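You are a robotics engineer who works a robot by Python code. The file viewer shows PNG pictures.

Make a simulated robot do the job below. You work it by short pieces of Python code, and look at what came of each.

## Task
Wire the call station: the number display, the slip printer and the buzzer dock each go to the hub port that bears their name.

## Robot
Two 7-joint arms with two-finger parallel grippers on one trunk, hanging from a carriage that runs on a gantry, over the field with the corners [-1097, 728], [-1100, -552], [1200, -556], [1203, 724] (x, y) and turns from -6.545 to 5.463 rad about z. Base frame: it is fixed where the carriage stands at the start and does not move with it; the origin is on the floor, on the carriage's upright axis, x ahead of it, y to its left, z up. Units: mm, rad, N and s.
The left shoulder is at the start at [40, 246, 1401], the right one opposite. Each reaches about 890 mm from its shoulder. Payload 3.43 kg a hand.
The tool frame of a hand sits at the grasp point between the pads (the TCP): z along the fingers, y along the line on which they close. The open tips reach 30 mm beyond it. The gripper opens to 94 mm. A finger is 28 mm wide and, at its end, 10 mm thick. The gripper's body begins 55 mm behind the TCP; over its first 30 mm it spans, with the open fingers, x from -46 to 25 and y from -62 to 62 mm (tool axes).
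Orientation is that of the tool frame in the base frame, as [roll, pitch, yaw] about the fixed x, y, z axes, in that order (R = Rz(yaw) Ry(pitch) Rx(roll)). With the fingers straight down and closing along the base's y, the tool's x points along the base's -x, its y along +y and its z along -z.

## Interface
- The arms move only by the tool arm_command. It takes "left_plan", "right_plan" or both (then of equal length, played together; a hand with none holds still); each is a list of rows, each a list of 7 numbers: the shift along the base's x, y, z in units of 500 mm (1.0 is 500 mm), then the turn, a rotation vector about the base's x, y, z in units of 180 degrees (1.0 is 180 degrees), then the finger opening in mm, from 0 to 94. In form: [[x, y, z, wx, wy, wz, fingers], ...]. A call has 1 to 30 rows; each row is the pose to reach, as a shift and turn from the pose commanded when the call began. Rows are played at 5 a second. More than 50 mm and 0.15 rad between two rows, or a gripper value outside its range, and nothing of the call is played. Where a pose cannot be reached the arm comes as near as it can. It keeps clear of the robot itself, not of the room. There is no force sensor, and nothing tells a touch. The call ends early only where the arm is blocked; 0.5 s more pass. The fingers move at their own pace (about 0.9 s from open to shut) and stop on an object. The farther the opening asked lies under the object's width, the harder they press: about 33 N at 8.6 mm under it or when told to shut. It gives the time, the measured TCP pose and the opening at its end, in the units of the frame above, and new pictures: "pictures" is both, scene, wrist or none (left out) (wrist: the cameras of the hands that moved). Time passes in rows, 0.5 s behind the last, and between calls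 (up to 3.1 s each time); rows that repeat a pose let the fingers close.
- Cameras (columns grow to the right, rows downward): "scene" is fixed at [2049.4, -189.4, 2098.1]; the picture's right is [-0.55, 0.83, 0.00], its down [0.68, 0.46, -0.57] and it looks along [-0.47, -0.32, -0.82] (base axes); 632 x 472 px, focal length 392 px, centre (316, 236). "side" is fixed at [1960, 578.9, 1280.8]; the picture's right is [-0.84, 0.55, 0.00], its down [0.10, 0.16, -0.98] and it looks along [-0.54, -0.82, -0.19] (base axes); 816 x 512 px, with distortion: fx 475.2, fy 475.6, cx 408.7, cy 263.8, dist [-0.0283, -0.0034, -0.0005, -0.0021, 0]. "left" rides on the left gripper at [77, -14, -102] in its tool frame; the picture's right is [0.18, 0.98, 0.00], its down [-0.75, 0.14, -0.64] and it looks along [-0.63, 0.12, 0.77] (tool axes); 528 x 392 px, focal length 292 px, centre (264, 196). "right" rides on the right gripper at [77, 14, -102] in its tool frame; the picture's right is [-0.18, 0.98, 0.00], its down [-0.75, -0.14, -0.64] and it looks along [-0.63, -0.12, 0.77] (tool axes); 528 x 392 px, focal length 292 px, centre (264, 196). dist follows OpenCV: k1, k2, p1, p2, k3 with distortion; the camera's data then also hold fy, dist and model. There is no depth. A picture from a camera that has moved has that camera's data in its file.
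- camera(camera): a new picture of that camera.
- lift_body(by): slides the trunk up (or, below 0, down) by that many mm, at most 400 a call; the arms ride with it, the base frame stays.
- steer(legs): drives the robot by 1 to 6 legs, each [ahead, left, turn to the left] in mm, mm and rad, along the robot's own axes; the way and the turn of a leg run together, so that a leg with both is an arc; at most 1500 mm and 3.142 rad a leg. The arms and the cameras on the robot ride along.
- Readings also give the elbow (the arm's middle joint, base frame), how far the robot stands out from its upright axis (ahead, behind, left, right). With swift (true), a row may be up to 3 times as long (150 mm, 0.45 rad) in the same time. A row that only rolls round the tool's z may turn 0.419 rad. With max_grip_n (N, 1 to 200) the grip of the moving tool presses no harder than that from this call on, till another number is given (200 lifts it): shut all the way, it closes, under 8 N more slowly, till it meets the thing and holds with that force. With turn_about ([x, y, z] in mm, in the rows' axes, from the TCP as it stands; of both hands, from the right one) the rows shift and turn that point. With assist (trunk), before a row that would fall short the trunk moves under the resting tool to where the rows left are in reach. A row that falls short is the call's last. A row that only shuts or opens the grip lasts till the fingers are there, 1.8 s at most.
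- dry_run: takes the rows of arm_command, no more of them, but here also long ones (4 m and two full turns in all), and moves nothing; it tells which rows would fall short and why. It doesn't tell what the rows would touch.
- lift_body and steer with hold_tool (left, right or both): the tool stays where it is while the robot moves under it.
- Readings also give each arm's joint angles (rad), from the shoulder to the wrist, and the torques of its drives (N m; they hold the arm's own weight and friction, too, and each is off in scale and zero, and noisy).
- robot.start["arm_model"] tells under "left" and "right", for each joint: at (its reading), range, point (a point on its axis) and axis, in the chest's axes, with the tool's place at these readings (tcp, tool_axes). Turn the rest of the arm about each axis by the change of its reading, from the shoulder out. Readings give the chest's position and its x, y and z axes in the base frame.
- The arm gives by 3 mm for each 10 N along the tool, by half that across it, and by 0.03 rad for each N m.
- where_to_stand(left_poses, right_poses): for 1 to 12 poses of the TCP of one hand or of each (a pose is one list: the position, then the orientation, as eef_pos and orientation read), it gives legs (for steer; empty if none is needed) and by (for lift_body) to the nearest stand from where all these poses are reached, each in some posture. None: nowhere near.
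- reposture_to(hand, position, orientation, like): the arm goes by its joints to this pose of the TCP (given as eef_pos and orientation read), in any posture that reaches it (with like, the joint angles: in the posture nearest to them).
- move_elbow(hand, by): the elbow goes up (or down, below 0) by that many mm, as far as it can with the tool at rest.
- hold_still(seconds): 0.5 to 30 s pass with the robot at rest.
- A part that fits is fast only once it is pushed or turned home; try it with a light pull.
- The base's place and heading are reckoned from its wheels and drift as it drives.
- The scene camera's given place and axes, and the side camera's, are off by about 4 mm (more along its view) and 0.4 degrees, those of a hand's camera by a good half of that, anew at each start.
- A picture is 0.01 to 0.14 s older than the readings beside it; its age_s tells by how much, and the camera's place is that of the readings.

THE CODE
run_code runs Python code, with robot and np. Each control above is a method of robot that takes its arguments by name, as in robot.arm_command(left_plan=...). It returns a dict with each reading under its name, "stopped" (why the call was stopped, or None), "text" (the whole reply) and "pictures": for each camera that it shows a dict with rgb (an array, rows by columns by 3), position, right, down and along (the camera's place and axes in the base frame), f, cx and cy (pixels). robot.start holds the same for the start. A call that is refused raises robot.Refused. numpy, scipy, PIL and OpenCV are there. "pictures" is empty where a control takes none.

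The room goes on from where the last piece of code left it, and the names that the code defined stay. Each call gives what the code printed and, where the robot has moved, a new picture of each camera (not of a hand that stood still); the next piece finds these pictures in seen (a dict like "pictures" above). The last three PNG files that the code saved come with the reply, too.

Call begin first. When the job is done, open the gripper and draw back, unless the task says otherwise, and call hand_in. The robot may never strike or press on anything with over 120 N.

Request:
begin()

```text
The code runs in /workdir/runs/start0.
time_s: 0.0
left_eef_pos: [463.3, -18.6, 1020.6]
left_orientation: [-3.14, 0.0, 3.141]
left_finger_gap: 94.3
left_joint angles: [0.354, -0.159, -0.604, 1.592, 0.19, -1.979, 0.443]
left_joint torques: [13.82, -7.48, 0.84, 10.01, -0.02, -0.05, -0.04]
left_elbow: [179.2, 172.4, 1096.3]
right_eef_pos: [254.9, -386.9, 939.0]
right_orientation: [-3.14, 0.0, 3.141]
right_finger_gap: 94.0
right_joint angles: [-0.227, 1.255, -0.304, 2.135, -1.271, -0.546, 2.063]
right_joint torques: [6.62, 17.18, 7.91, 4.56, 0.07, -0.1, 0.01]
right_elbow: [46.2, -565.6, 1283.7]
trunk travel left (down, up): [-554.0, 227.0]
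robot x, y, heading: [-1.6, -2.9, 0.001]
stands out: [514.0, 94.0, 312.0, 646.0]
chest position: [-0.5, 1.0, 1399.8]
chest axes: [[1.0, 0.0, 0.0], [0.0, 1.0, 0.0], [0.0, 0.0, 1.0]]
at 0 s; pictures: scene, right, left, side
```

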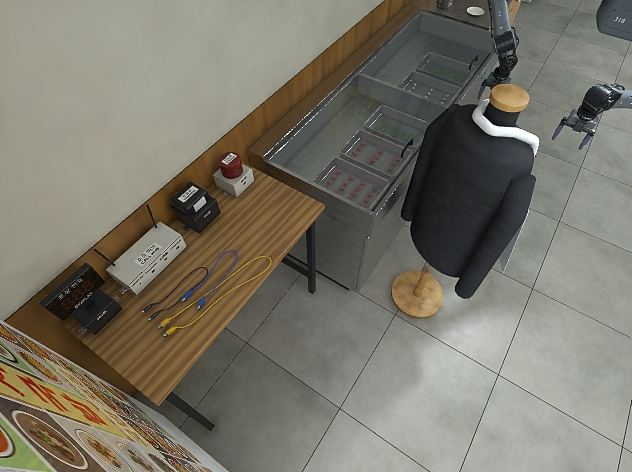

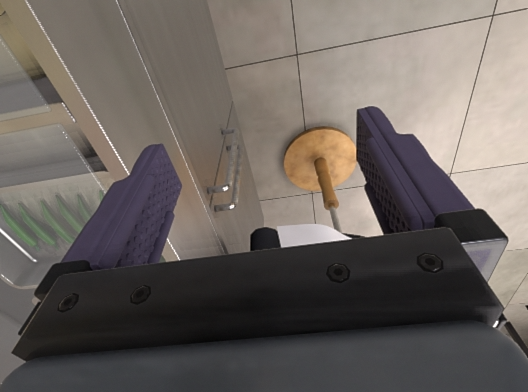

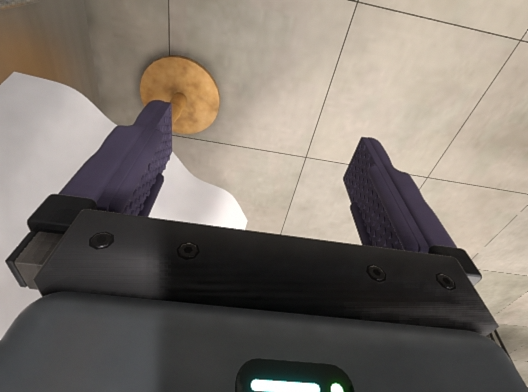

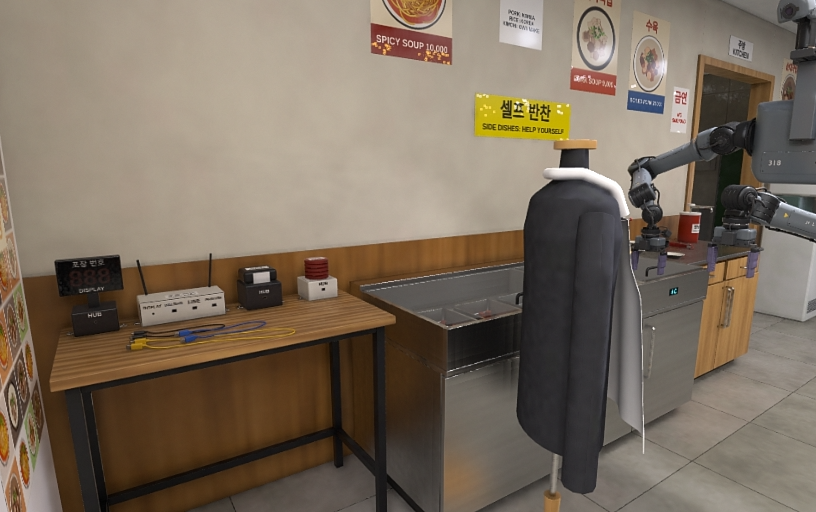

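```python
import numpy as np, cv2
from PIL import Image
print(robot.start.keys())
for k,v in robot.start.items():
    if k not in('pictures','text'): print(k,v)
P=robot.start['pictures']
for k,v in P.items(): print(k,{a:b for a,b in v.items() if a!='rgb'})
def crop(p,box,s,name):
    im=Image.fromarray(p['rgb'] if isinstance(p,dict) else p).crop(box)
    im=im.resize((int(im.width*s),int(im.height*s)),Image.LANCZOS); im.save(name)
crop(P['scene'],(20,130,340,420),4,'a.png')
crop(P['side'],(30,230,410,420),4,'b.png')
```

```text
dict_keys(['stopped', 'text', 'time_s', 'left_eef_pos', 'left_orientation', 'left_finger_gap', 'left_joint angles', 'left_joint torques', 'left_elbow', 'right_eef_pos', 'right_orientation', 'right_finger_gap', 'right_joint angles', 'right_joint torques', 'right_elbow', 'trunk travel left (down, up)', 'robot x, y, heading', 'stands out', 'chest position', 'chest axes', 'pictures', 'arm_model'])
stopped None
time_s 0.0
left_eef_pos [463.3, -18.6, 1020.6]
left_orientation [-3.14, 0.0, 3.141]
left_finger_gap 94.3
left_joint angles [0.354, -0.159, -0.604, 1.592, 0.19, -1.979, 0.443]
left_joint torques [13.82, -7.48, 0.84, 10.01, -0.02, -0.05, -0.04]
left_elbow [179.2, 172.4, 1096.3]
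right_eef_pos [254.9, -386.9, 939.0]
right_orientation [-3.14, 0.0, 3.141]
right_finger_gap 94.0
right_joint angles [-0.227, 1.255, -0.304, 2.135, -1.271, -0.546, 2.063]
right_joint torques [6.62, 17.18, 7.91, 4.56, 0.07, -0.1, 0.01]
right_elbow [46.2, -565.6, 1283.7]
trunk travel left (down, up) [-554.0, 227.0]
robot x, y, heading [-1.6, -2.9, 0.001]
stands out [514.0, 94.0, 312.0, 646.0]
chest position [-0.5, 1.0, 1399.8]
chest axes [[1.0, 0.0, 0.0], [0.0, 1.0, 0.0], [0.0, 0.0, 1.0]]
arm_model {'left': {'at': [0.35448, -0.15865, -0.60353, 1.59244, 0.19007, -1.97903, 0.44279], 'range': [[-1.15192, 2.96706], [-0.40143, 2.56563], [-2.56563, 2.56563], [0.03491, 2.51327], [-1.46608, 1.46608], [-2.00713, 2.00713], [-3.00197, 3.00197]], 'point': [[40.0, 173.2, 0.0], [40.0, 246.2, 0.0], [74.8, 230.1, -94.1], [179.3, 175.1, -302.2], [398.1, 12.2, -220.5], [462.9, -18.6, -189.5], [462.9, -18.6, -244.5]], 'axis': [[0.0, -1.0, 0.0], [0.9378, 0.0, 0.3471], [-0.3428, 0.1581, 0.926], [-0.5775, -0.813, -0.075], [-0.3587, 0.1701, 0.9178], [-0.4285, -0.9035, 0.0], [-0.0001, 0.0001, 1.0]], 'slides': [False, False, False, False, False, False, False], 'tcp': [462.9, -18.6, -379.5], 'tool_axes': [[-1.0, 0.0, -0.0001], [0.0, 1.0, -0.0001], [0.0001, -0.0001, -1.0]]}, 'right': {'at': [-0.22724, 1.25576, -0.30316, 2.13541, -1.26973, -0.54576, 2.06298], 'range': [[-1.15192, 2.96706], [-0.40143, 2.56563], [-2.56563, 2.56563], [0.03491, 2.51327], [-1.46608, 1.46608], [-2.00713, 2.00713], [-3.00197, 3.00197]], 'point': [[40.0, -173.2, 0.0], [40.0, -246.2, 0.0], [32.9, -342.8, -30.7], [43.4, -565.4, -117.7], [273.7, -422.9, -205.7], [254.5, -387.2, -272.5], [254.5, -387.3, -327.5]], 'axis': [[0.0, -1.0, 0.0], [-0.9743, 0.0, 0.2254], [-0.0698, -0.9508, -0.3019], [0.4953, -0.2958, 0.8168], [0.4043, -0.7537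, -0.5181], [0.8812, 0.4728, -0.0002], [0.0003, -0.0011, -1.0]], 'slides': [False, False, False, False, False, False, False], 'tcp': [254.6, -387.4, -462.5], 'tool_axes': [[-1.0, -0.0003, -0.0003], [-0.0003, 1.0, -0.0011], [0.0003, -0.0011, -1.0]]}}
scene {'position': array([2049.4, -189.4, 2098.1]), 'right': array([-0.5547,  0.8321,  0.    ]), 'down': array([ 0.6845,  0.4563, -0.5686]), 'along': array([-0.4731, -0.3154, -0.8226]), 'f': 391.8, 'cx': 316.0, 'cy': 236.0, 'age_s': 0.101}
right {'position': array([ 178.2, -372.5, 1040.2]), 'right': array([ 0.1829,  0.9832, -0.0016]), 'down': array([ 0.7532, -0.1391,  0.6429]), 'along': array([ 0.6318, -0.1188, -0.766 ]), 'f': 292.1, 'cx': 264.0, 'cy': 196.0, 'age_s': 0.041}
left {'position': array([ 387.9,  -33.4, 1123.5]), 'right': array([-0.1833,  0.983 , -0.0012]), 'down': array([0.7539, 0.1414, 0.6416]), 'along': array([ 0.6308,  0.1167, -0.767 ]), 'f': 292.1, 'cx': 264.0, 'cy': 196.0, 'age_s': 0.027}
side {'position': array([1960. ,  578.9, 1280.8]), 'right': array([-0.8352,  0.5499,  0.    ]), 'down': array([ 0.1048,  0.1591, -0.9817]), 'along': array([-0.5398, -0.8199, -0.1905]), 'f': 475.2, 'cx': 408.7, 'cy': 263.8, 'fy': 475.6, 'dist': array([-0.0283, -0.0034, -0.0005, -0.0021,  0.    ]), 'model': 'radial', 'age_s': 0.109}
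at 0 s; pictures: a.png, b.png
```

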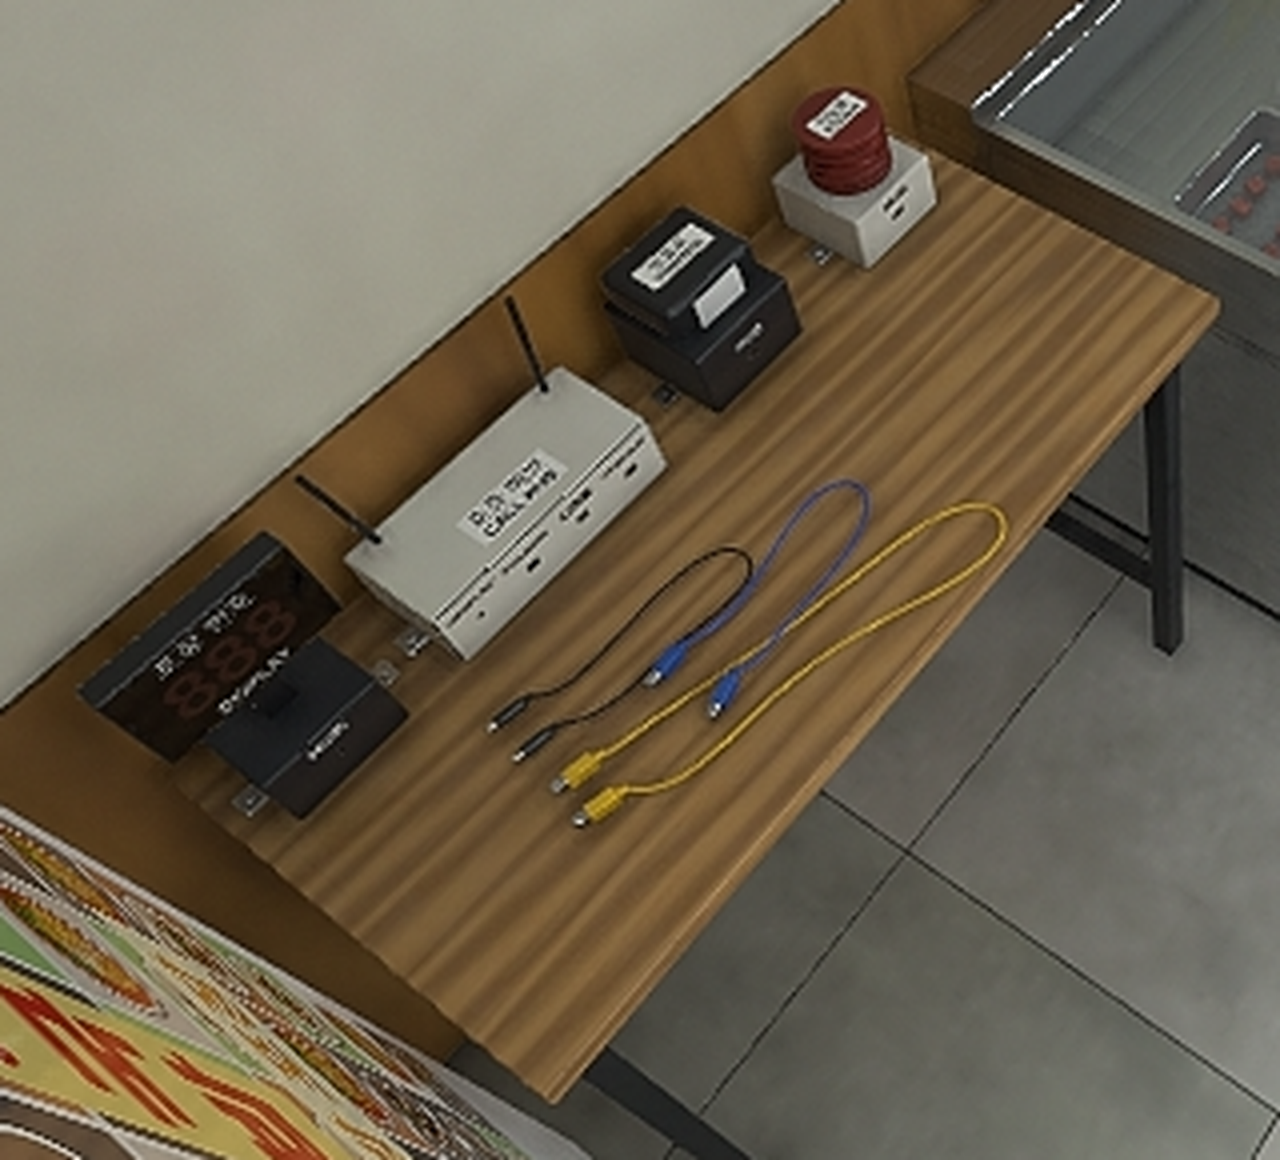

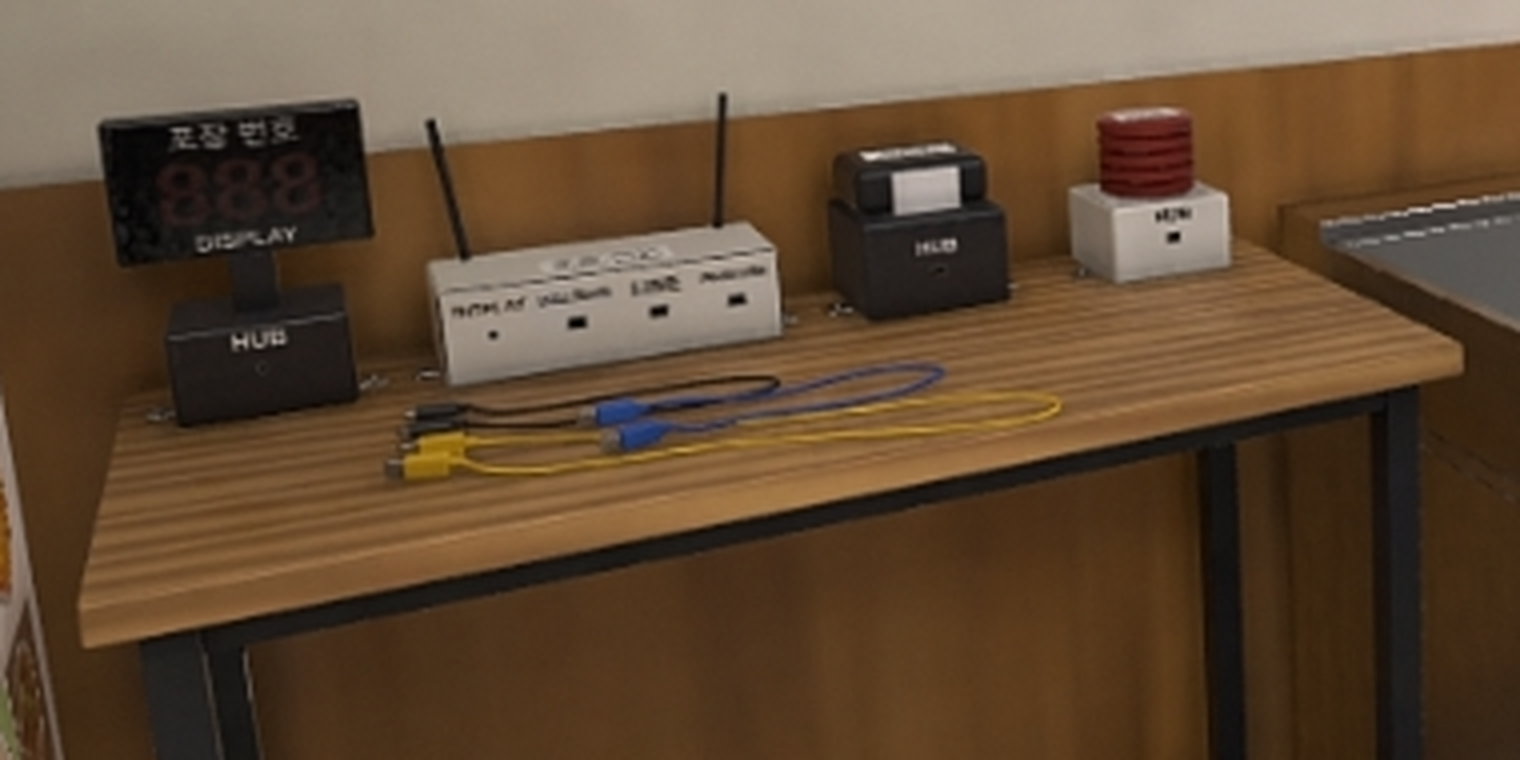

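```python
from scipy.spatial.transform import Rotation as Rot
def ray(p,u,v):
    fy=p.get('fy',p['f'])
    x=(u-p['cx'])/p['f']; y=(v-p['cy'])/fy
    if 'dist' in p:
        K=np.array([[p['f'],0,p['cx']],[0,fy,p['cy']],[0,0,1.]])
        x,y=cv2.undistortPoints(np.array([[[u,v]]],float),K,np.array(p['dist']))[0,0]
    d=np.array(p['along'])+x*np.array(p['right'])+y*np.array(p['down'])
    return np.array(p['position'],float),d/np.linalg.norm(d)
def tri(*obs):
    A=np.zeros((3,3));b=np.zeros(3);rs=[]
    for p,u,v in obs:
        o,d=ray(p,u,v);M=np.eye(3)-np.outer(d,d);A+=M;b+=M@o;rs.append((o,M))
    X=np.linalg.solve(A,b)
    return X.round(1),[round(float(np.linalg.norm(M@(X-o))),1) for o,M in rs]
def onz(p,u,v,z):
    o,d=ray(p,u,v);return (o+d*(z-o[2])/d[2]).round(1)
def proj(p,X):
    r=np.array(X,float)-p['position'];z=r@p['along']
    x=r@p['right']/z;y=r@p['down']/z
    if 'dist' in p:
        k1,k2,p1,p2,k3=p['dist'];r2=x*x+y*y;s=1+k1*r2+k2*r2*r2
        x,y=x*s+2*p1*x*y+p2*(r2+2*x*x),y*s+p1*(r2+2*y*y)+2*p2*x*y
    return np.array([p['cx']+p['f']*x,p['cy']+p.get('fy',p['f'])*y])
S=P['scene'];D=P['side']
def ab(a,b): return tri((S,a[0]/4+20,a[1]/4+130),(D,b[0]/4+30,b[1]/4+230))
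pts={'tableNR':((1219,300),(1462,345)),'tableNL':((553,1095),(80,610)),
'disp port':((340,760),(262,368)),'hub1':((481,613),(493,335)),'hub2':((533,564),(577,322)),'hub3':((584,516),(658,311)),'hub4':((630,469),(737,299)),
'prn':((757,356),(938,270)),'buz':((898,212),(1173,237)),
'blk1':((510,712),(432,411)),'blk2':((535,743),(432,430)),'yel1':((582,769),(440,443)),'yel2':((605,803),(427,465)),'blu1':((668,662),(618,412)),'blu2':((727,689),(638,436)),
'ant1':((299,478),(431,122)),'ant2':((510,298),(723,95)),'dispTL':((80,690),(100,122)),'dispTR':((280,545),(358,100)),'yloop':((1003,520),(1059,404))}
for k,(a,b) in pts.items(): print(k,ab(a,b))
print('man top',tri((S,510,97),(D,576,143)))
print('man base',onz(S,417,293,20))
print('man armL',tri((S,464,293),(D,579,489)))
print('cooler corner',tri((S,372,214),(D,446,325)))
crop(S,(380,0,632,340),3,'a.png');crop(D,(480,0,816,512),2,'b.png')
```

```text
tableNR (array([1143.3, -746.6,  795.8]), [2.0, 2.0])
tableNL (array([2101.2, -745.6,  795.4]), [1.1, 1.1])
disp port (array([ 2006.9, -1079. ,   836.6]), [5.7, 5.7])
hub1 (array([ 1845.7, -1088.1,   834.4]), [2.7, 2.7])
hub2 (array([ 1784.1, -1086.1,   835.7]), [2.8, 2.8])
hub3 (array([ 1721.8, -1085. ,   835.6]), [2.3, 2.3])
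hub4 (array([ 1659.1, -1087.1,   835.6]), [2.9, 2.9])
prn (array([ 1490.6, -1076.4,   838.5]), [3.5, 3.5])
buz (array([ 1260.6, -1084.7,   835.9]), [2.4, 2.4])
blk1 (array([ 1896.2, -1013.4,   802.2]), [1.2, 1.2])
blk2 (array([1901.6, -974.7,  799. ]), [3.7, 3.7])
yel1 (array([1898.3, -918.2,  806.1]), [2.1, 2.1])
yel2 (array([1909.2, -880.3,  803.9]), [1.9, 1.9])
blu1 (array([1779.9, -930.5,  803.1]), [3.7, 3.7])
blu2 (array([1772.9, -867.3,  802.9]), [0.7, 0.7])
ant1 (array([ 1867.2, -1199.7,   992.7]), [3.3, 3.3])
ant2 (array([ 1635.7, -1198.7,   993.7]), [2.0, 2.0])
dispTL (array([ 2086.9, -1153.8,  1022.8]), [2.1, 2.1])
dispTR (array([ 1920.7, -1130. ,  1026.4]), [4.6, 4.6])
yloop (array([1492. , -768.7,  802.5]), [2.6, 2.6])
man top (array([ 864.9, -266.7, 1356.8]), [1.2, 1.2])
man base [ 863.8 -268.6   20. ]
man armL (array([1011. ,  -72.6,  488. ]), [1.4, 1.4])
cooler corner (array([1079.5, -551.3,  805.9]), [3.8, 3.8])
at 0 s; pictures: a.png, b.png
```

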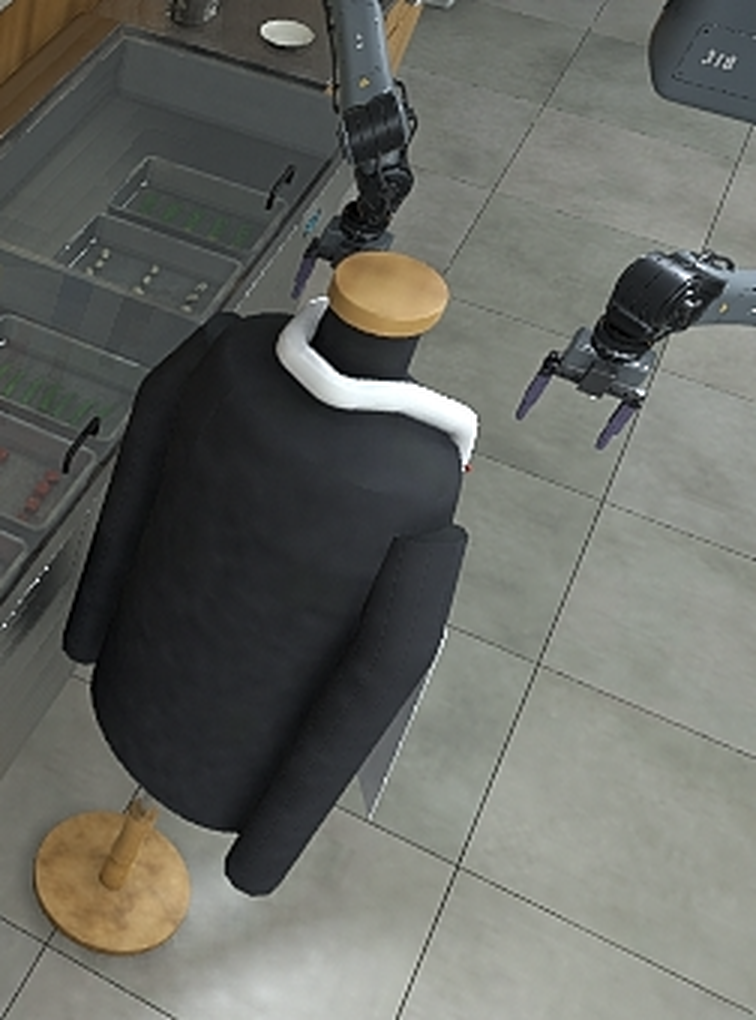

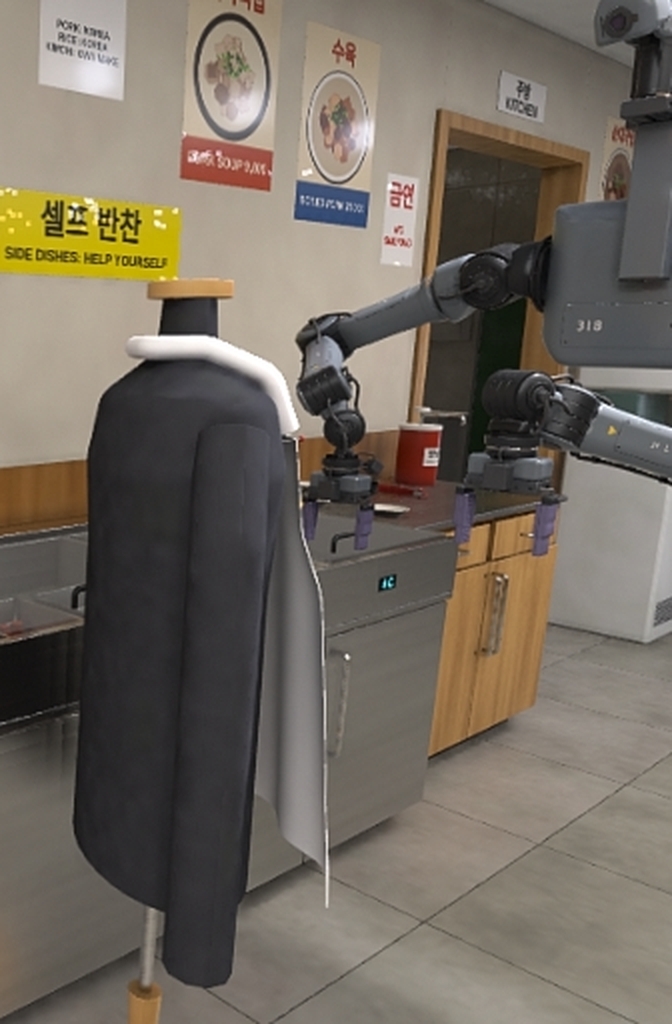

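```python
AM=robot.start['arm_model']
def fk(hand,q):
    m=AM[hand];R=np.eye(3);t=np.zeros(3);pts=[];axs=[]
    for i in range(7):
        p=np.array(m['point'][i]);a=np.array(m['axis'][i]);a=a/np.linalg.norm(a)
        pts.append(R@p+t);axs.append(R@a)
        Ri=Rot.from_rotvec(a*(q[i]-m['at'][i])).as_matrix()
        t=R@(p-Ri@p)+t;R=R@Ri
    return R@np.array(m['tcp'])+t,R@np.array(m['tool_axes']).T,np.array(pts),np.array(axs)
for h in('left','right'):
    p,R,pts_,ax=fk(h,np.zeros(7));print(h,p.round(),R.round(2),pts_.round(),ax.round(2),sep='\n')
def toolR(az,pitch,roll=0):
    # plug direction azimuth az (deg); fingers lean forward by pitch (deg); roll about plug axis
    R0=np.array([[-1,0,0],[0,1,0],[0,0,-1.]])
    return Rot.from_euler('z',az,degrees=True).as_matrix()@Rot.from_euler('x',roll,degrees=True).as_matrix()@Rot.from_euler('y',-pitch,degrees=True).as_matrix()@R0
def pose(p,R): return [float(x) for x in p]+[float(x) for x in Rot.from_matrix(R).as_euler('xyz')]
print(toolR(-90,30).round(2))
for pit in (0,20,35):
    r=robot.where_to_stand(left_poses=[pose([2007,-1050,855],toolR(-90,pit))])
    print(pit,r['text'])
for uv in [(632,0),(632,240),(632,472),(400,472)]: print(uv,onz(S,*uv,0))
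for u,v in [(758,102),(758,183),(790,183)]:
    o,d=ray(D,u,v);s=(100-o[0])/d[0];print(o+d*s)
```

```text
left
[  40.  246. -890.]
[[-1.  0.  0.]
 [ 0.  1. -0.]
 [-0. -0. -1.]]
[[  40.  173.    0.]
 [  40.  246.    0.]
 [  40.  246. -102.]
 [  71.  246. -339.]
 [  40.  246. -622.]
 [  40.  246. -700.]
 [  40.  246. -755.]]
[[ 0. -1.  0.]
 [ 1.  0.  0.]
 [-0.  0.  1.]
 [-0. -1.  0.]
 [ 1. -0. -0.]
 [-0. -1.  0.]
 [-0.  0.  1.]]
right
[  40. -246. -890.]
[[-1.  0. -0.]
 [ 0.  1.  0.]
 [ 0.  0. -1.]]
[[  40. -173.    0.]
 [  40. -246.    0.]
 [  40. -246. -102.]
 [  71. -246. -339.]
 [  40. -246. -622.]
 [  40. -246. -700.]
 [  40. -246. -755.]]
[[ 0. -1.  0.]
 [-1.  0.  0.]
 [-0.  0. -1.]
 [-0. -1. -0.]
 [-1.  0.  0.]
 [-0. -1. -0.]
 [-0.  0. -1.]]
[[-0.    1.    0.  ]
 [ 0.87  0.   -0.5 ]
 [-0.5   0.   -0.87]]
0 legs: None
by: None
20 legs: None
by: None
35 legs: [[1200.4, -553.1, 0.0], [0.0, 0.0, -1.571]]
by: -400.0
(632, 0) [-3775.   164.     0.]
(632, 240) [-264.2  723.3    0. ]
(632, 472) [1134.3  946.1    0. ]
(400, 472) [1725.8   58.8    0. ]
[ 100.         -130.75501553 1514.10105576]
[ 100.         -101.43521906 1248.76284301]
[ 100.           -9.10101754 1251.28780722]
at 0 s; pictures: scene, side
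```

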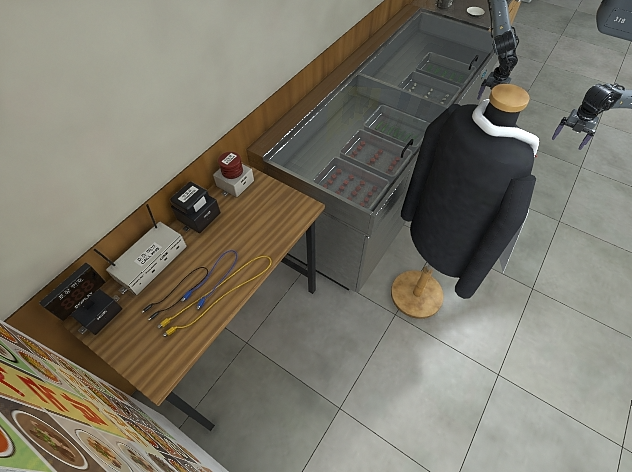

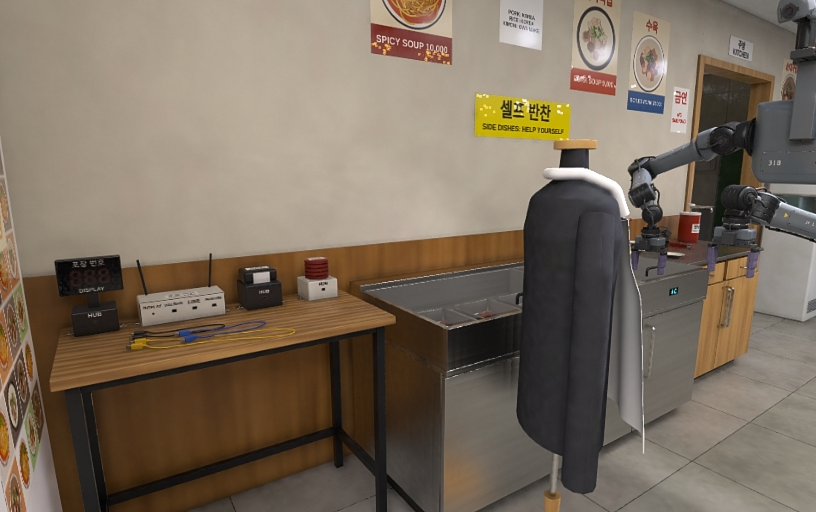

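```python
last=dict(robot.start)
def upd(r):
    global last
    last={**last,**r}
    if r.get('stopped'): print('STOPPED:',r['stopped'])
    return r
def cur(h):
    return np.array(last[h+'_eef_pos'],float),Rot.from_euler('xyz',last[h+'_orientation']).as_matrix()
GR={'left':94,'right':94}
def mkrows(p0,R0,way,g,step=40,rstep=0.12):
    rows=[];pa,Ra=p0,R0
    for p,R in way:
        p=np.array(p,float);rv=Rot.from_matrix(R@Ra.T).as_rotvec()
        n=max(1,int(np.ceil(max(np.linalg.norm(p-pa)/step,np.linalg.norm(rv)/rstep))))
        for i in range(1,n+1):
            pi=pa+(p-pa)*i/n;Ri=Rot.from_rotvec(rv*i/n).as_matrix()@Ra
            rows.append([float(x) for x in list((pi-p0)/500)+list(Rot.from_matrix(Ri@R0.T).as_rotvec()/np.pi)+[g]])
        pa,Ra=p,R
    return rows
def show(hs=('left','right')):
    for h in hs: print(h,last[h+'_eef_pos'],last[h+'_orientation'],'gap',last[h+'_finger_gap'],'q',last[h+'_joint angles'],'elb',last[h+'_elbow'])
    print('t',last['time_s'],'base',last['robot x, y, heading'],'chest',last['chest position'],'out',last['stands out'],last['trunk travel left (down, up)'])
r=upd(robot.lift_body(by=210));print(r['text'])
R0=toolR(0,0)
rl=mkrows(*cur('left'),[([420,170,1300],R0)],94)
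rr=mkrows(*cur('right'),[([400,-200,1300],R0)],94)
print(robot.dry_run(left_plan=rl)['text']);print(robot.dry_run(right_plan=rr)['text'])
```

```text
time_s: 3.1
left_eef_pos: [462.7, -18.1, 1231.5]
left_orientation: [-3.14, 0.0, 3.141]
left_finger_gap: 94.3
left_joint angles: [0.356, -0.159, -0.602, 1.597, 0.187, -1.983, 0.445]
left_joint torques: [14.21, -7.92, 0.68, 10.47, -0.11, -0.14, -0.06]
left_elbow: [181.9, 172.9, 1308.4]
right_eef_pos: [255.3, -388.3, 1146.8]
right_orientation: [-3.14, 0.0, 3.141]
right_finger_gap: 94.0
right_joint angles: [-0.225, 1.26, -0.302, 2.138, -1.272, -0.543, 2.068]
right_joint torques: [6.19, 17.99, 7.96, 4.69, 0.15, -0.12, -0.02]
right_elbow: [44.0, -563.8, 1490.9]
trunk travel left (down, up): [-764.0, 17.0]
robot x, y, heading: [-1.6, -2.9, 0.001]
stands out: [514.0, 94.0, 312.0, 647.0]
chest position: [-1.0, 0.5, 1609.7]
chest axes: [[1.0, 0.0, 0.0001], [0.0, 1.0, 0.0], [-0.0001, 0.0, 1.0]]
left hand would fall short: row 1, 2, 3, 4, 5, 6 (row 1: joint 6 at its end (1 is at the shoulder); short by 12.0 mm and 0.0 rad; another posture of the arm reaches the last pose; with assist the robot looks for a place from which the rows are in reach)
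every row is in reach
at 3 s; pictures: scene, right, left, side
```

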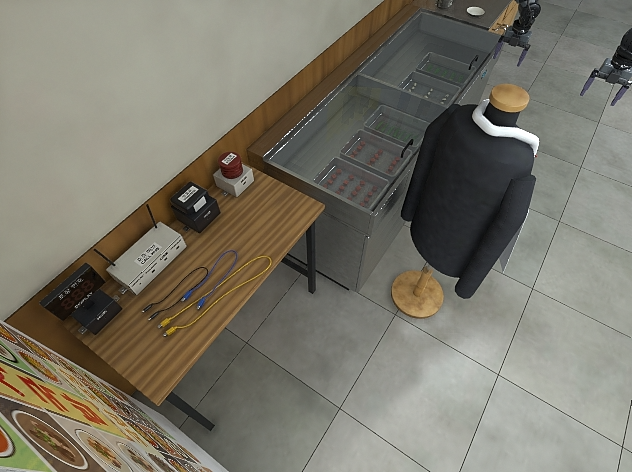

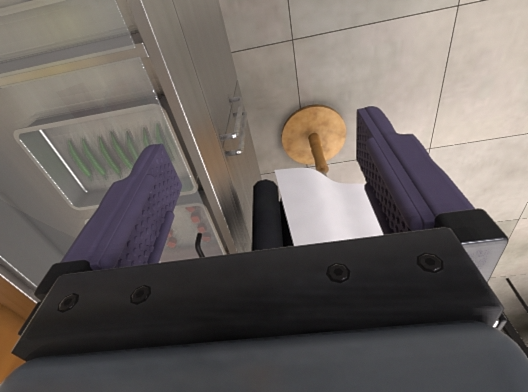

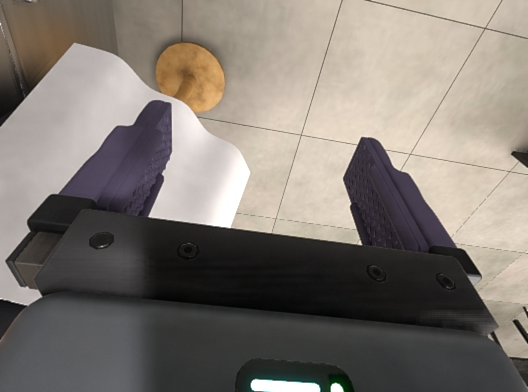

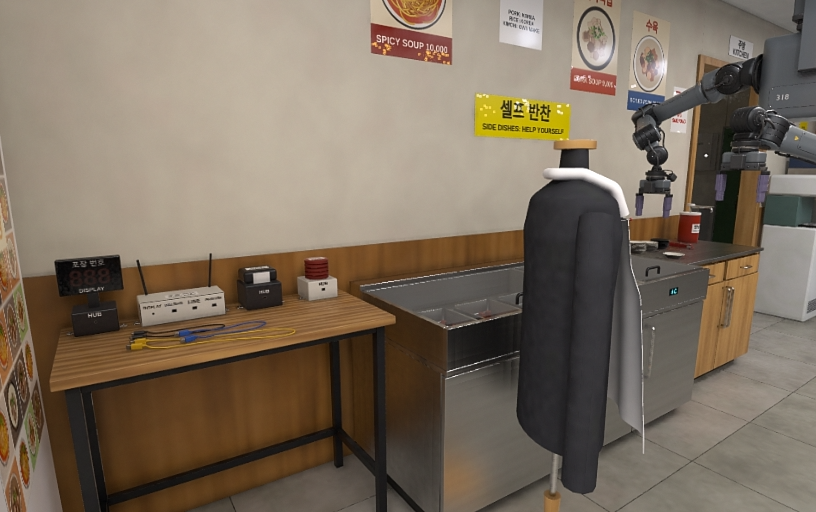

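```python
from scipy.optimize import least_squares
def chestT(x,y,z,hd): return np.array([x,y,z],float),Rot.from_euler('z',hd,degrees=True).as_matrix()
def chest_now(): return np.array(last['chest position'],float),np.array(last['chest axes']).T
def jac(hand,q):
    p,R,pts,ax=fk(hand,q)
    return p,R,np.vstack([np.cross(ax,p-pts).T,ax.T*300]),pts
def ik(hand,p,R,ch,q0,it=60,cen=0.15):
    c,C=ch;pl=C.T@(np.array(p,float)-c);Rl=C.T@R
    rg=np.array(AM[hand]['range']);mid=rg.mean(1);hw=(rg[:,1]-rg[:,0])/2
    q=np.clip(np.array(q0,float),rg[:,0],rg[:,1])
    for k in range(it):
        pp,RR,J,pts=jac(hand,q)
        e=np.r_[pl-pp,300*Rot.from_matrix(Rl@RR.T).as_rotvec()]
        Ji=J.T@np.linalg.inv(J@J.T+100*np.eye(6))
        dq=Ji@e
        if k<it-12 and cen:
            N=np.eye(7)-np.linalg.pinv(J)@J
            s=(q-mid)/hw
            dq=dq-N@(cen*s**5*3/hw)
        m=np.abs(dq).max()
        if m>0.35:dq*=0.35/m
        q=np.clip(q+dq,rg[:,0],rg[:,1])
    pp,RR,J,pts=jac(hand,q)
    err=np.linalg.norm(np.r_[pl-pp,300*Rot.from_matrix(Rl@RR.T).as_rotvec()])
    marg=np.minimum(q-rg[:,0],rg[:,1]-q).min()
    return q,err,marg,(C@pts.T).T+c
rng=np.random.default_rng(0)
def iks(hand,p,R,ch,n=8):
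    rg=np.array(AM[hand]['range']);out=[]
    for i in range(n):
        q,e,m,pts=ik(hand,p,R,ch,rng.uniform(rg[:,0],rg[:,1])*0.7)
        if e<2 and not any(np.abs(q-o[0]).max()<0.3 for o in out): out.append((q,m,pts[3]))
    return sorted(out,key=lambda o:-o[1])
import time;t0=time.time()
T={'disp':([2007,-1055,850],-90),'hubD':([1846,-1060,850],-90),'hubP':([1659,-1060,850],-90),'prn':([1490,-1055,850],-90),'buz':([1260,-1060,850],-90),'blk':([1895,-1013,815],0),'blu':([1773,-867,815],0)}
for z in (1150,1300):
  for pit in (35,):
    for k,(p,az) in T.items():
        o=iks('left',p,toolR(az,pit),chestT(1200,-553,z,-90))
        print(z,pit,k,[(a.round(2).tolist(),round(m,2),e.round().tolist()) for a,m,e in o[:2]])
print(time.time()-t0)
```

```text
1150 35 disp [([1.0, 0.67, 1.1, 0.64, 0.43, -1.37, -1.63], np.float64(0.6), [1678.0, -810.0, 1028.0]), ([0.83, 0.8, 1.04, 0.53, -0.65, -1.29, -0.58], np.float64(0.5), [1709.0, -763.0, 1016.0])]
1150 35 hubD [([1.26, 1.53, -1.51, 1.44, -0.71, 0.07, 1.51], np.float64(0.75), [1784.0, -636.0, 1138.0]), ([0.85, 1.53, -1.07, 1.43, -0.74, 0.06, 1.49], np.float64(0.73), [1783.0, -635.0, 1133.0])]
1150 35 hubP [([1.11, 1.47, -1.34, 1.93, -0.79, -0.35, 1.87], np.float64(0.59), [1780.0, -654.0, 1128.0]), ([0.28, 1.36, -0.37, 1.91, -0.95, -0.42, 1.78], np.float64(0.52), [1775.0, -644.0, 1078.0])]
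1150 35 prn [([1.14, 1.13, -1.31, 2.11, -1.11, -0.69, 2.32], np.float64(0.36), [1740.0, -752.0, 1087.0]), ([-1.01, 2.27, 0.56, 2.15, -0.61, -0.52, 2.59], np.float64(0.15), [1696.0, -801.0, 1251.0])]
1150 35 buz [([0.37, 0.23, -0.72, 2.01, 0.07, -1.68, 0.68], np.float64(0.33), [1504.0, -735.0, 846.0]), ([0.32, 0.16, -0.59, 2.0, -0.29, -1.68, 0.9], np.float64(0.33), [1484.0, -724.0, 838.0])]
1150 35 blk [([0.3, 0.68, 0.06, 1.35, 0.83, -1.61, 0.49], np.float64(0.4), [1660.0, -701.0, 908.0]), ([0.28, 0.69, 0.36, 1.36, -0.74, -1.61, 1.78], np.float64(0.4), [1670.0, -692.0, 914.0])]
1150 35 blu [([-0.23, 0.35, 0.59, 2.12, -0.45, -1.84, 1.5], np.float64(0.17), [1579.0, -546.0, 840.0]), ([-0.41, 0.68, 0.29, 2.12, 0.47, -1.84, 1.09], np.float64(0.17), [1666.0, -518.0, 902.0])]
1300 35 disp []
1300 35 hubD [([0.66, 1.31, -1.17, 1.18, -0.43, 0.09, 1.42], np.float64(1.04), [1766.0, -674.0, 1215.0]), ([0.27, 1.19, -0.52, 1.14, -0.64, -0.02, 1.17], np.float64(0.83), [1755.0, -657.0, 1173.0])]
1300 35 hubP [([0.1, 1.1, -0.42, 1.66, -0.61, -0.48, 1.38], np.float64(0.85), [1743.0, -637.0, 1139.0]), ([-0.02, 0.48, 0.33, 1.62, -0.93, -0.83, 0.78], np.float64(0.53), [1611.0, -618.0, 1003.0])]
1300 35 prn [([0.04, 0.66, -0.29, 1.86, -0.63, -0.98, 1.18], np.float64(0.65), [1646.0, -633.0, 1027.0]), ([0.77, 1.05, -1.34, 1.87, -0.52, -0.78, 1.83], np.float64(0.64), [1725.0, -734.0, 1165.0])]
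1300 35 buz [([0.55, 0.44, -1.06, 1.72, -0.52, -1.27, 1.6], np.float64(0.74), [1564.0, -771.0, 1035.0]), ([0.19, 0.16, -0.8, 1.71, 0.64, -1.24, 0.18], np.float64(0.56), [1477.0, -678.0, 972.0])]
1300 35 blk [([0.23, 0.67, 0.05, 1.08, -0.12, -1.26, 1.49], np.float64(0.74), [1658.0, -684.0, 1049.0]), ([0.43, 0.35, 0.36, 0.94, 0.82, -1.02, 0.31], np.float64(0.64), [1574.0, -750.0, 1026.0])]
1300 35 blu [([-0.34, 0.55, 0.05, 1.77, 0.74, -1.47, 0.96], np.float64(0.54), [1625.0, -526.0, 1018.0]), ([-0.4, 0.59, 0.23, 1.81, -0.22, -1.48, 1.8], np.float64(0.53), [1642.0, -512.0, 1033.0])]
6.829584121704102
at 3 s; pictures: none, as the robot has not moved
```

```python
r=upd(robot.steer(legs=[[0,450,0]]));show()
ch=chest_now()
for h,p,q0 in (('left',[420,250+450,1300],[0.1,0.6,-0.3,1.9,-0.6,-0.9,1.0]),('right',[420,-180+450,1300],[0.1,0.6,-0.3,1.9,-0.6,-0.9,1.0])):
    for a,m,e in iks(h,p,toolR(0,35),ch,10): print(h,a.round(2),round(m,2),e.round())
```

```text
left [464.2, 425.6, 1231.2] [3.141, 0.0, 3.137] gap 94.3 q [0.356, -0.159, -0.602, 1.595, 0.187, -1.983, 0.445] elb [184.2, 620.0, 1307.2]
right [253.6, 56.7, 1149.7] [-3.14, 0.002, 3.138] gap 94.0 q [-0.225, 1.26, -0.302, 2.14, -1.272, -0.541, 2.068] elb [42.3, -121.6, 1491.8]
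t 6.0 base [2.8, 443.5, -0.001] chest [0.3, 445.0, 1607.8] out [514.0, 94.0, 312.0, 647.0] [-762.0, 19.0]
left [ 1.32  1.14 -1.6   2.38 -1.18 -0.82  2.65] 0.13 [ 207.  985. 1565.]
left [-0.18  0.2  -0.18  2.4   0.55 -1.6  -0.28] 0.11 [  12.  754. 1275.]
left [-0.21 -0.01  0.01  2.41  0.1  -1.58 -0.1 ] 0.11 [   0.  690. 1270.]
right [ 0.15  0.6  -0.77  2.37  0.73 -1.65  0.21] 0.15 [ 105.   25. 1322.]
right [-0.13  0.15 -0.2   2.38 -0.4  -1.63  0.64] 0.14 [  27.  155. 1271.]
right [-0.    0.46 -0.54  2.38  0.33 -1.63  0.36] 0.14 [  65.   62. 1297.]
at 6 s; pictures: scene, right, left, side
```

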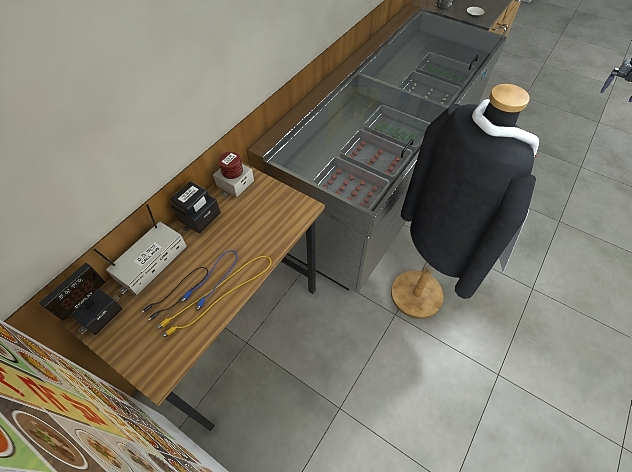

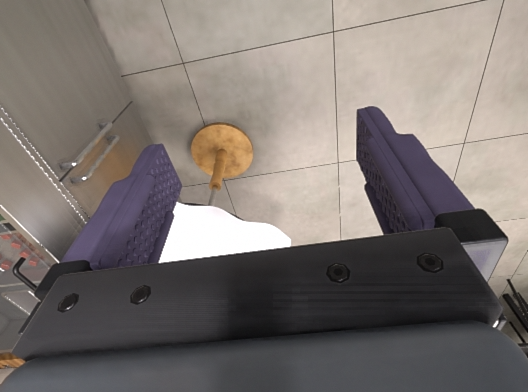

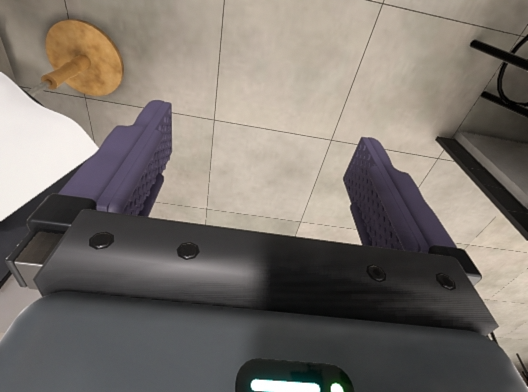

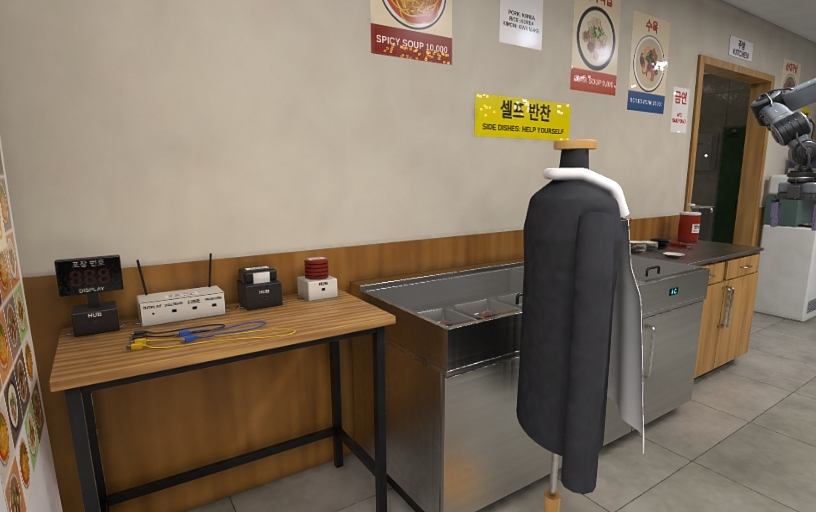

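```python
print(onz(seen['left'],440,140,0),onz(seen['left'],473,44,0))
ch=chest_now()
def repost(h,p,R,like):
    r=upd(robot.reposture_to(hand=h,position=[float(x) for x in p],orientation=pose(p,R)[3:],like=[float(x) for x in like]));return r
qL,e,m,pts=ik('left',[520,445+220,1340],toolR(0,35),ch,[0.7,0.9,-1.0,2.1,-0.6,-0.9,1.6],cen=0);print(qL.round(2),e,m,pts.round())
qR,e2,m,pts=ik('right',[520,445-160,1340],toolR(0,35),ch,[0.8,0.9,-1.1,2.1,0.0,-0.9,1.2],cen=0);print(qR.round(2),e2,m,pts.round())
```

```text
[ 953.2 1431.8    0. ] [ 519.7 1315.2    0. ]
[ 1.12  0.86 -1.13  2.06 -1.47 -0.75  2.58] 0.011263037546013318 0.0 [[  41.  618. 1608.]
 [  41.  691. 1608.]
 [ 101.  768. 1579.]
 [ 265.  930. 1516.]
 [ 415.  694. 1568.]
 [ 411.  665. 1496.]
 [ 443.  665. 1451.]]
[ 1.34  0.7  -1.4   2.02 -1.47 -0.73  2.79] 0.009232125026528737 0.0 [[  40.  272. 1608.]
 [  40.  199. 1608.]
 [ 115.  133. 1590.]
 [ 312.    4. 1550.]
 [ 418.  267. 1571.]
 [ 411.  285. 1496.]
 [ 443.  285. 1451.]]
at 6 s; pictures: none, as the robot has not moved
```

```python
def manifold(hand,p,R,ch,n=6,step=0.12):
    c,C=ch;pl=C.T@(np.array(p,float)-c);Rl=C.T@R
    rg=np.array(AM[hand]['range']);out=[]
    for q0,_,_ in iks(hand,p,R,ch,n):
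        if any(np.abs(q0-o[0]).max()<0.15 for o in out): continue
        for sg in(1,-1):
            q=q0.copy();dprev=None
            for k in range(70):
                pp,RR,J,pts=jac(hand,q)
                d=np.linalg.svd(J)[2][-1]
                if dprev is None: d=d*sg*np.sign(d[np.argmax(abs(d))])
                elif d@dprev<0:d=-d
                dprev=d;q=q+step*d
                for _ in range(2):
                    pp,RR,J,pts=jac(hand,q)
                    q=q+np.linalg.pinv(J)@np.r_[pl-pp,300*Rot.from_matrix(Rl@RR.T).as_rotvec()]
                m=np.minimum(q-rg[:,0],rg[:,1]-q).min()
                if m<0.02 or (k>5 and np.abs(q-q0).max()<0.08):break
                out.append((q.copy(),m,C@pts[3]+c))
    return out
for h,p in(('left',[560,445+300,1280]),('right',[560,445-200,1280])):
    M=manifold(h,p,toolR(0,35),ch)
    for q,m,e in sorted(M,key=lambda o:o[2][2])[::4]: print(h,q.round(2),round(m,2),e.round())
```

```text
left [ 0.18 -0.09  0.21  1.94 -0.01 -1.5  -0.21] 0.31 [ 133.  666. 1281.]
left [ 0.19 -0.1   0.25  1.94 -0.2  -1.5  -0.07] 0.3 [ 134.  665. 1282.]
left [ 0.2  -0.1   0.29  1.93 -0.38 -1.5   0.08] 0.3 [ 137.  666. 1282.]
left [ 0.22 -0.1   0.33  1.92 -0.57 -1.5   0.23] 0.3 [ 142.  667. 1284.]
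left [ 0.24 -0.07  0.05  1.9   0.82 -1.5  -0.88] 0.33 [ 152.  669. 1287.]
left [ 0.27 -0.08  0.41  1.87 -1.02 -1.5   0.61] 0.32 [ 161.  676. 1290.]
left [ 0.3  -0.06  0.42  1.85 -1.19 -1.5   0.77] 0.28 [ 169.  682. 1293.]
left [ 0.32 -0.08  0.01  1.84  1.25 -1.5  -1.28] 0.21 [ 176.  665. 1297.]
right [ 0.18  0.08 -0.17  1.94 -0.02 -1.5   0.21] 0.48 [ 130.  177. 1281.]
right [ 0.18  0.07 -0.13  1.93 -0.21 -1.5   0.35] 0.48 [ 132.  177. 1281.]
right [ 0.2   0.09 -0.27  1.93  0.44 -1.5  -0.16] 0.49 [ 136.  178. 1282.]
right [ 0.22  0.08 -0.31  1.91  0.62 -1.5  -0.31] 0.49 [ 142.  179. 1284.]
right [ 0.24  0.08 -0.34  1.9   0.81 -1.5  -0.46] 0.48 [ 148.  182. 1286.]
right [ 0.26  0.06 -0.    1.88 -0.94 -1.5   0.96] 0.46 [ 156.  177. 1289.]
right [ 0.29  0.07  0.01  1.86 -1.11 -1.49  1.12] 0.36 [ 165.  176. 1293.]
right [ 0.34  0.01 -0.38  1.81  1.4  -1.48 -1.03] 0.07 [ 178.  207. 1297.]
at 6 s; pictures: none, as the robot has not moved
```

```python
repost('left',[560,445+300,1280],toolR(0,35),[0.18,-0.09,0.21,1.94,0,-1.5,-0.21])
repost('right',[560,445-200,1280],toolR(0,35),[0.18,0.08,-0.17,1.94,0,-1.5,0.21])
show()
r=upd(robot.steer(legs=[[1180,0,0]]));show()
```

```text
left [559.9, 744.4, 1279.2] [3.137, 0.61, -3.14] gap 94.3 q [0.18, -0.086, 0.194, 1.937, 0.019, -1.496, -0.229] elb [130.5, 670.2, 1281.7]
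right [558.9, 245.0, 1279.2] [3.138, 0.613, 3.14] gap 94.0 q [0.18, 0.073, -0.127, 1.934, -0.22, -1.494, 0.365] elb [133.0, 176.7, 1282.2]
t 11.0 base [2.8, 443.9, -0.001] chest [0.3, 445.3, 1608.3] out [589.0, 94.0, 363.0, 323.0] [-762.0, 19.0]
left [1733.6, 755.6, 1280.6] [3.135, 0.612, -3.129] gap 94.3 q [0.18, -0.086, 0.195, 1.937, 0.019, -1.496, -0.229] elb [1305.7, 677.7, 1283.5]
right [1740.9, 255.3, 1280.4] [3.137, 0.613, -3.131] gap 94.0 q [0.18, 0.075, -0.129, 1.934, -0.218, -1.492, 0.365] elb [1310.1, 182.8, 1281.2]
t 16.9 base [1179.9, 444.7, 0.009] chest [1177.2, 448.7, 1609.3] out [589.0, 94.0, 363.0, 323.0] [-762.0, 19.0]
at 17 s; pictures: scene, right, left, side
```

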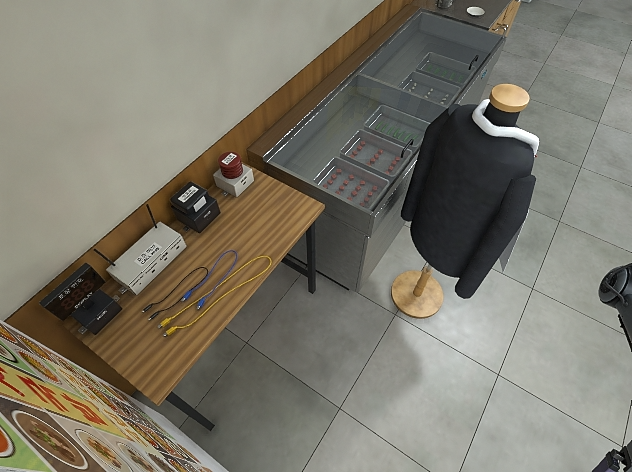

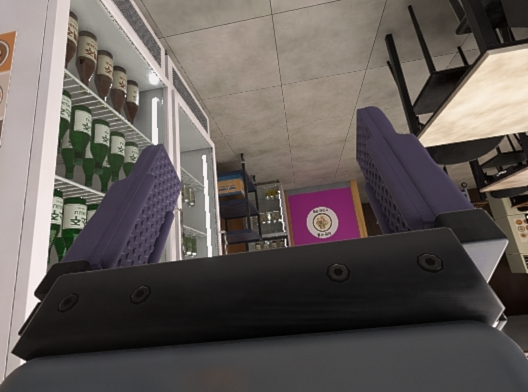

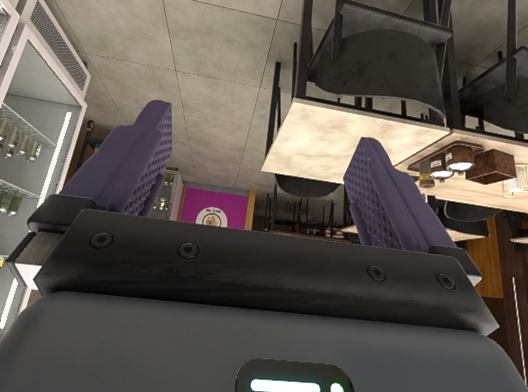

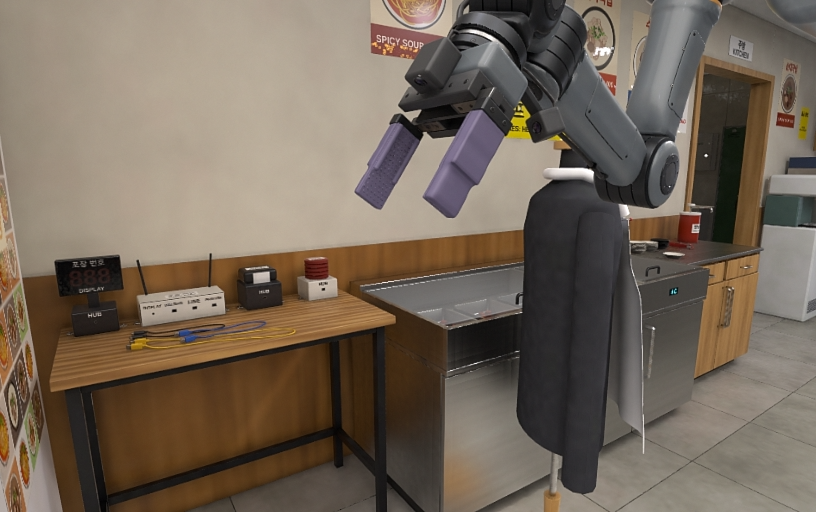

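```python
print('cooler back corner',ab((912,78),(1283,207)))
crop(seen['side'],(340,0,700,240),4,'a.png')
p,R=cur('right')
r=upd(robot.arm_command(right_plan=mkrows(p,R,[(p+[-80,60,0],R)],94)));show()
r=upd(robot.steer(legs=[[8,-500,-0.009]]));show()
```

```text
cooler back corner (array([ 1075.3, -1221.1,   815.2]), [2.1, 2.1])
left [1733.9, 755.2, 1279.2] [3.137, 0.611, -3.13] gap 94.3 q [0.18, -0.086, 0.195, 1.937, 0.019, -1.496, -0.23] elb [1305.7, 677.7, 1283.5]
right [1660.2, 316.0, 1278.8] [3.141, 0.615, -3.131] gap 94.0 q [0.099, 0.272, -0.445, 2.143, -0.122, -1.566, 0.641] elb [1282.0, 123.9, 1285.6]
t 17.9 base [1179.6, 444.7, 0.009] chest [1176.8, 448.7, 1609.3] out [588.0, 94.0, 364.0, 396.0] [-762.0, 19.0]
left [1747.3, 249.0, 1280.2] [3.136, 0.61, -3.135] gap 94.3 q [0.178, -0.086, 0.195, 1.939, 0.019, -1.496, -0.229] elb [1319.2, 170.4, 1280.6]
right [1670.6, -189.7, 1278.9] [3.139, 0.612, -3.137] gap 94.0 q [0.099, 0.267, -0.443, 2.14, -0.124, -1.566, 0.635] elb [1291.2, -379.0, 1284.1]
t 21.0 base [1188.0, -52.8, 0.004] chest [1188.9, -53.2, 1609.0] out [588.0, 94.0, 363.0, 394.0] [-762.0, 19.0]
at 21 s; pictures: scene, right, left, side, a.png
```

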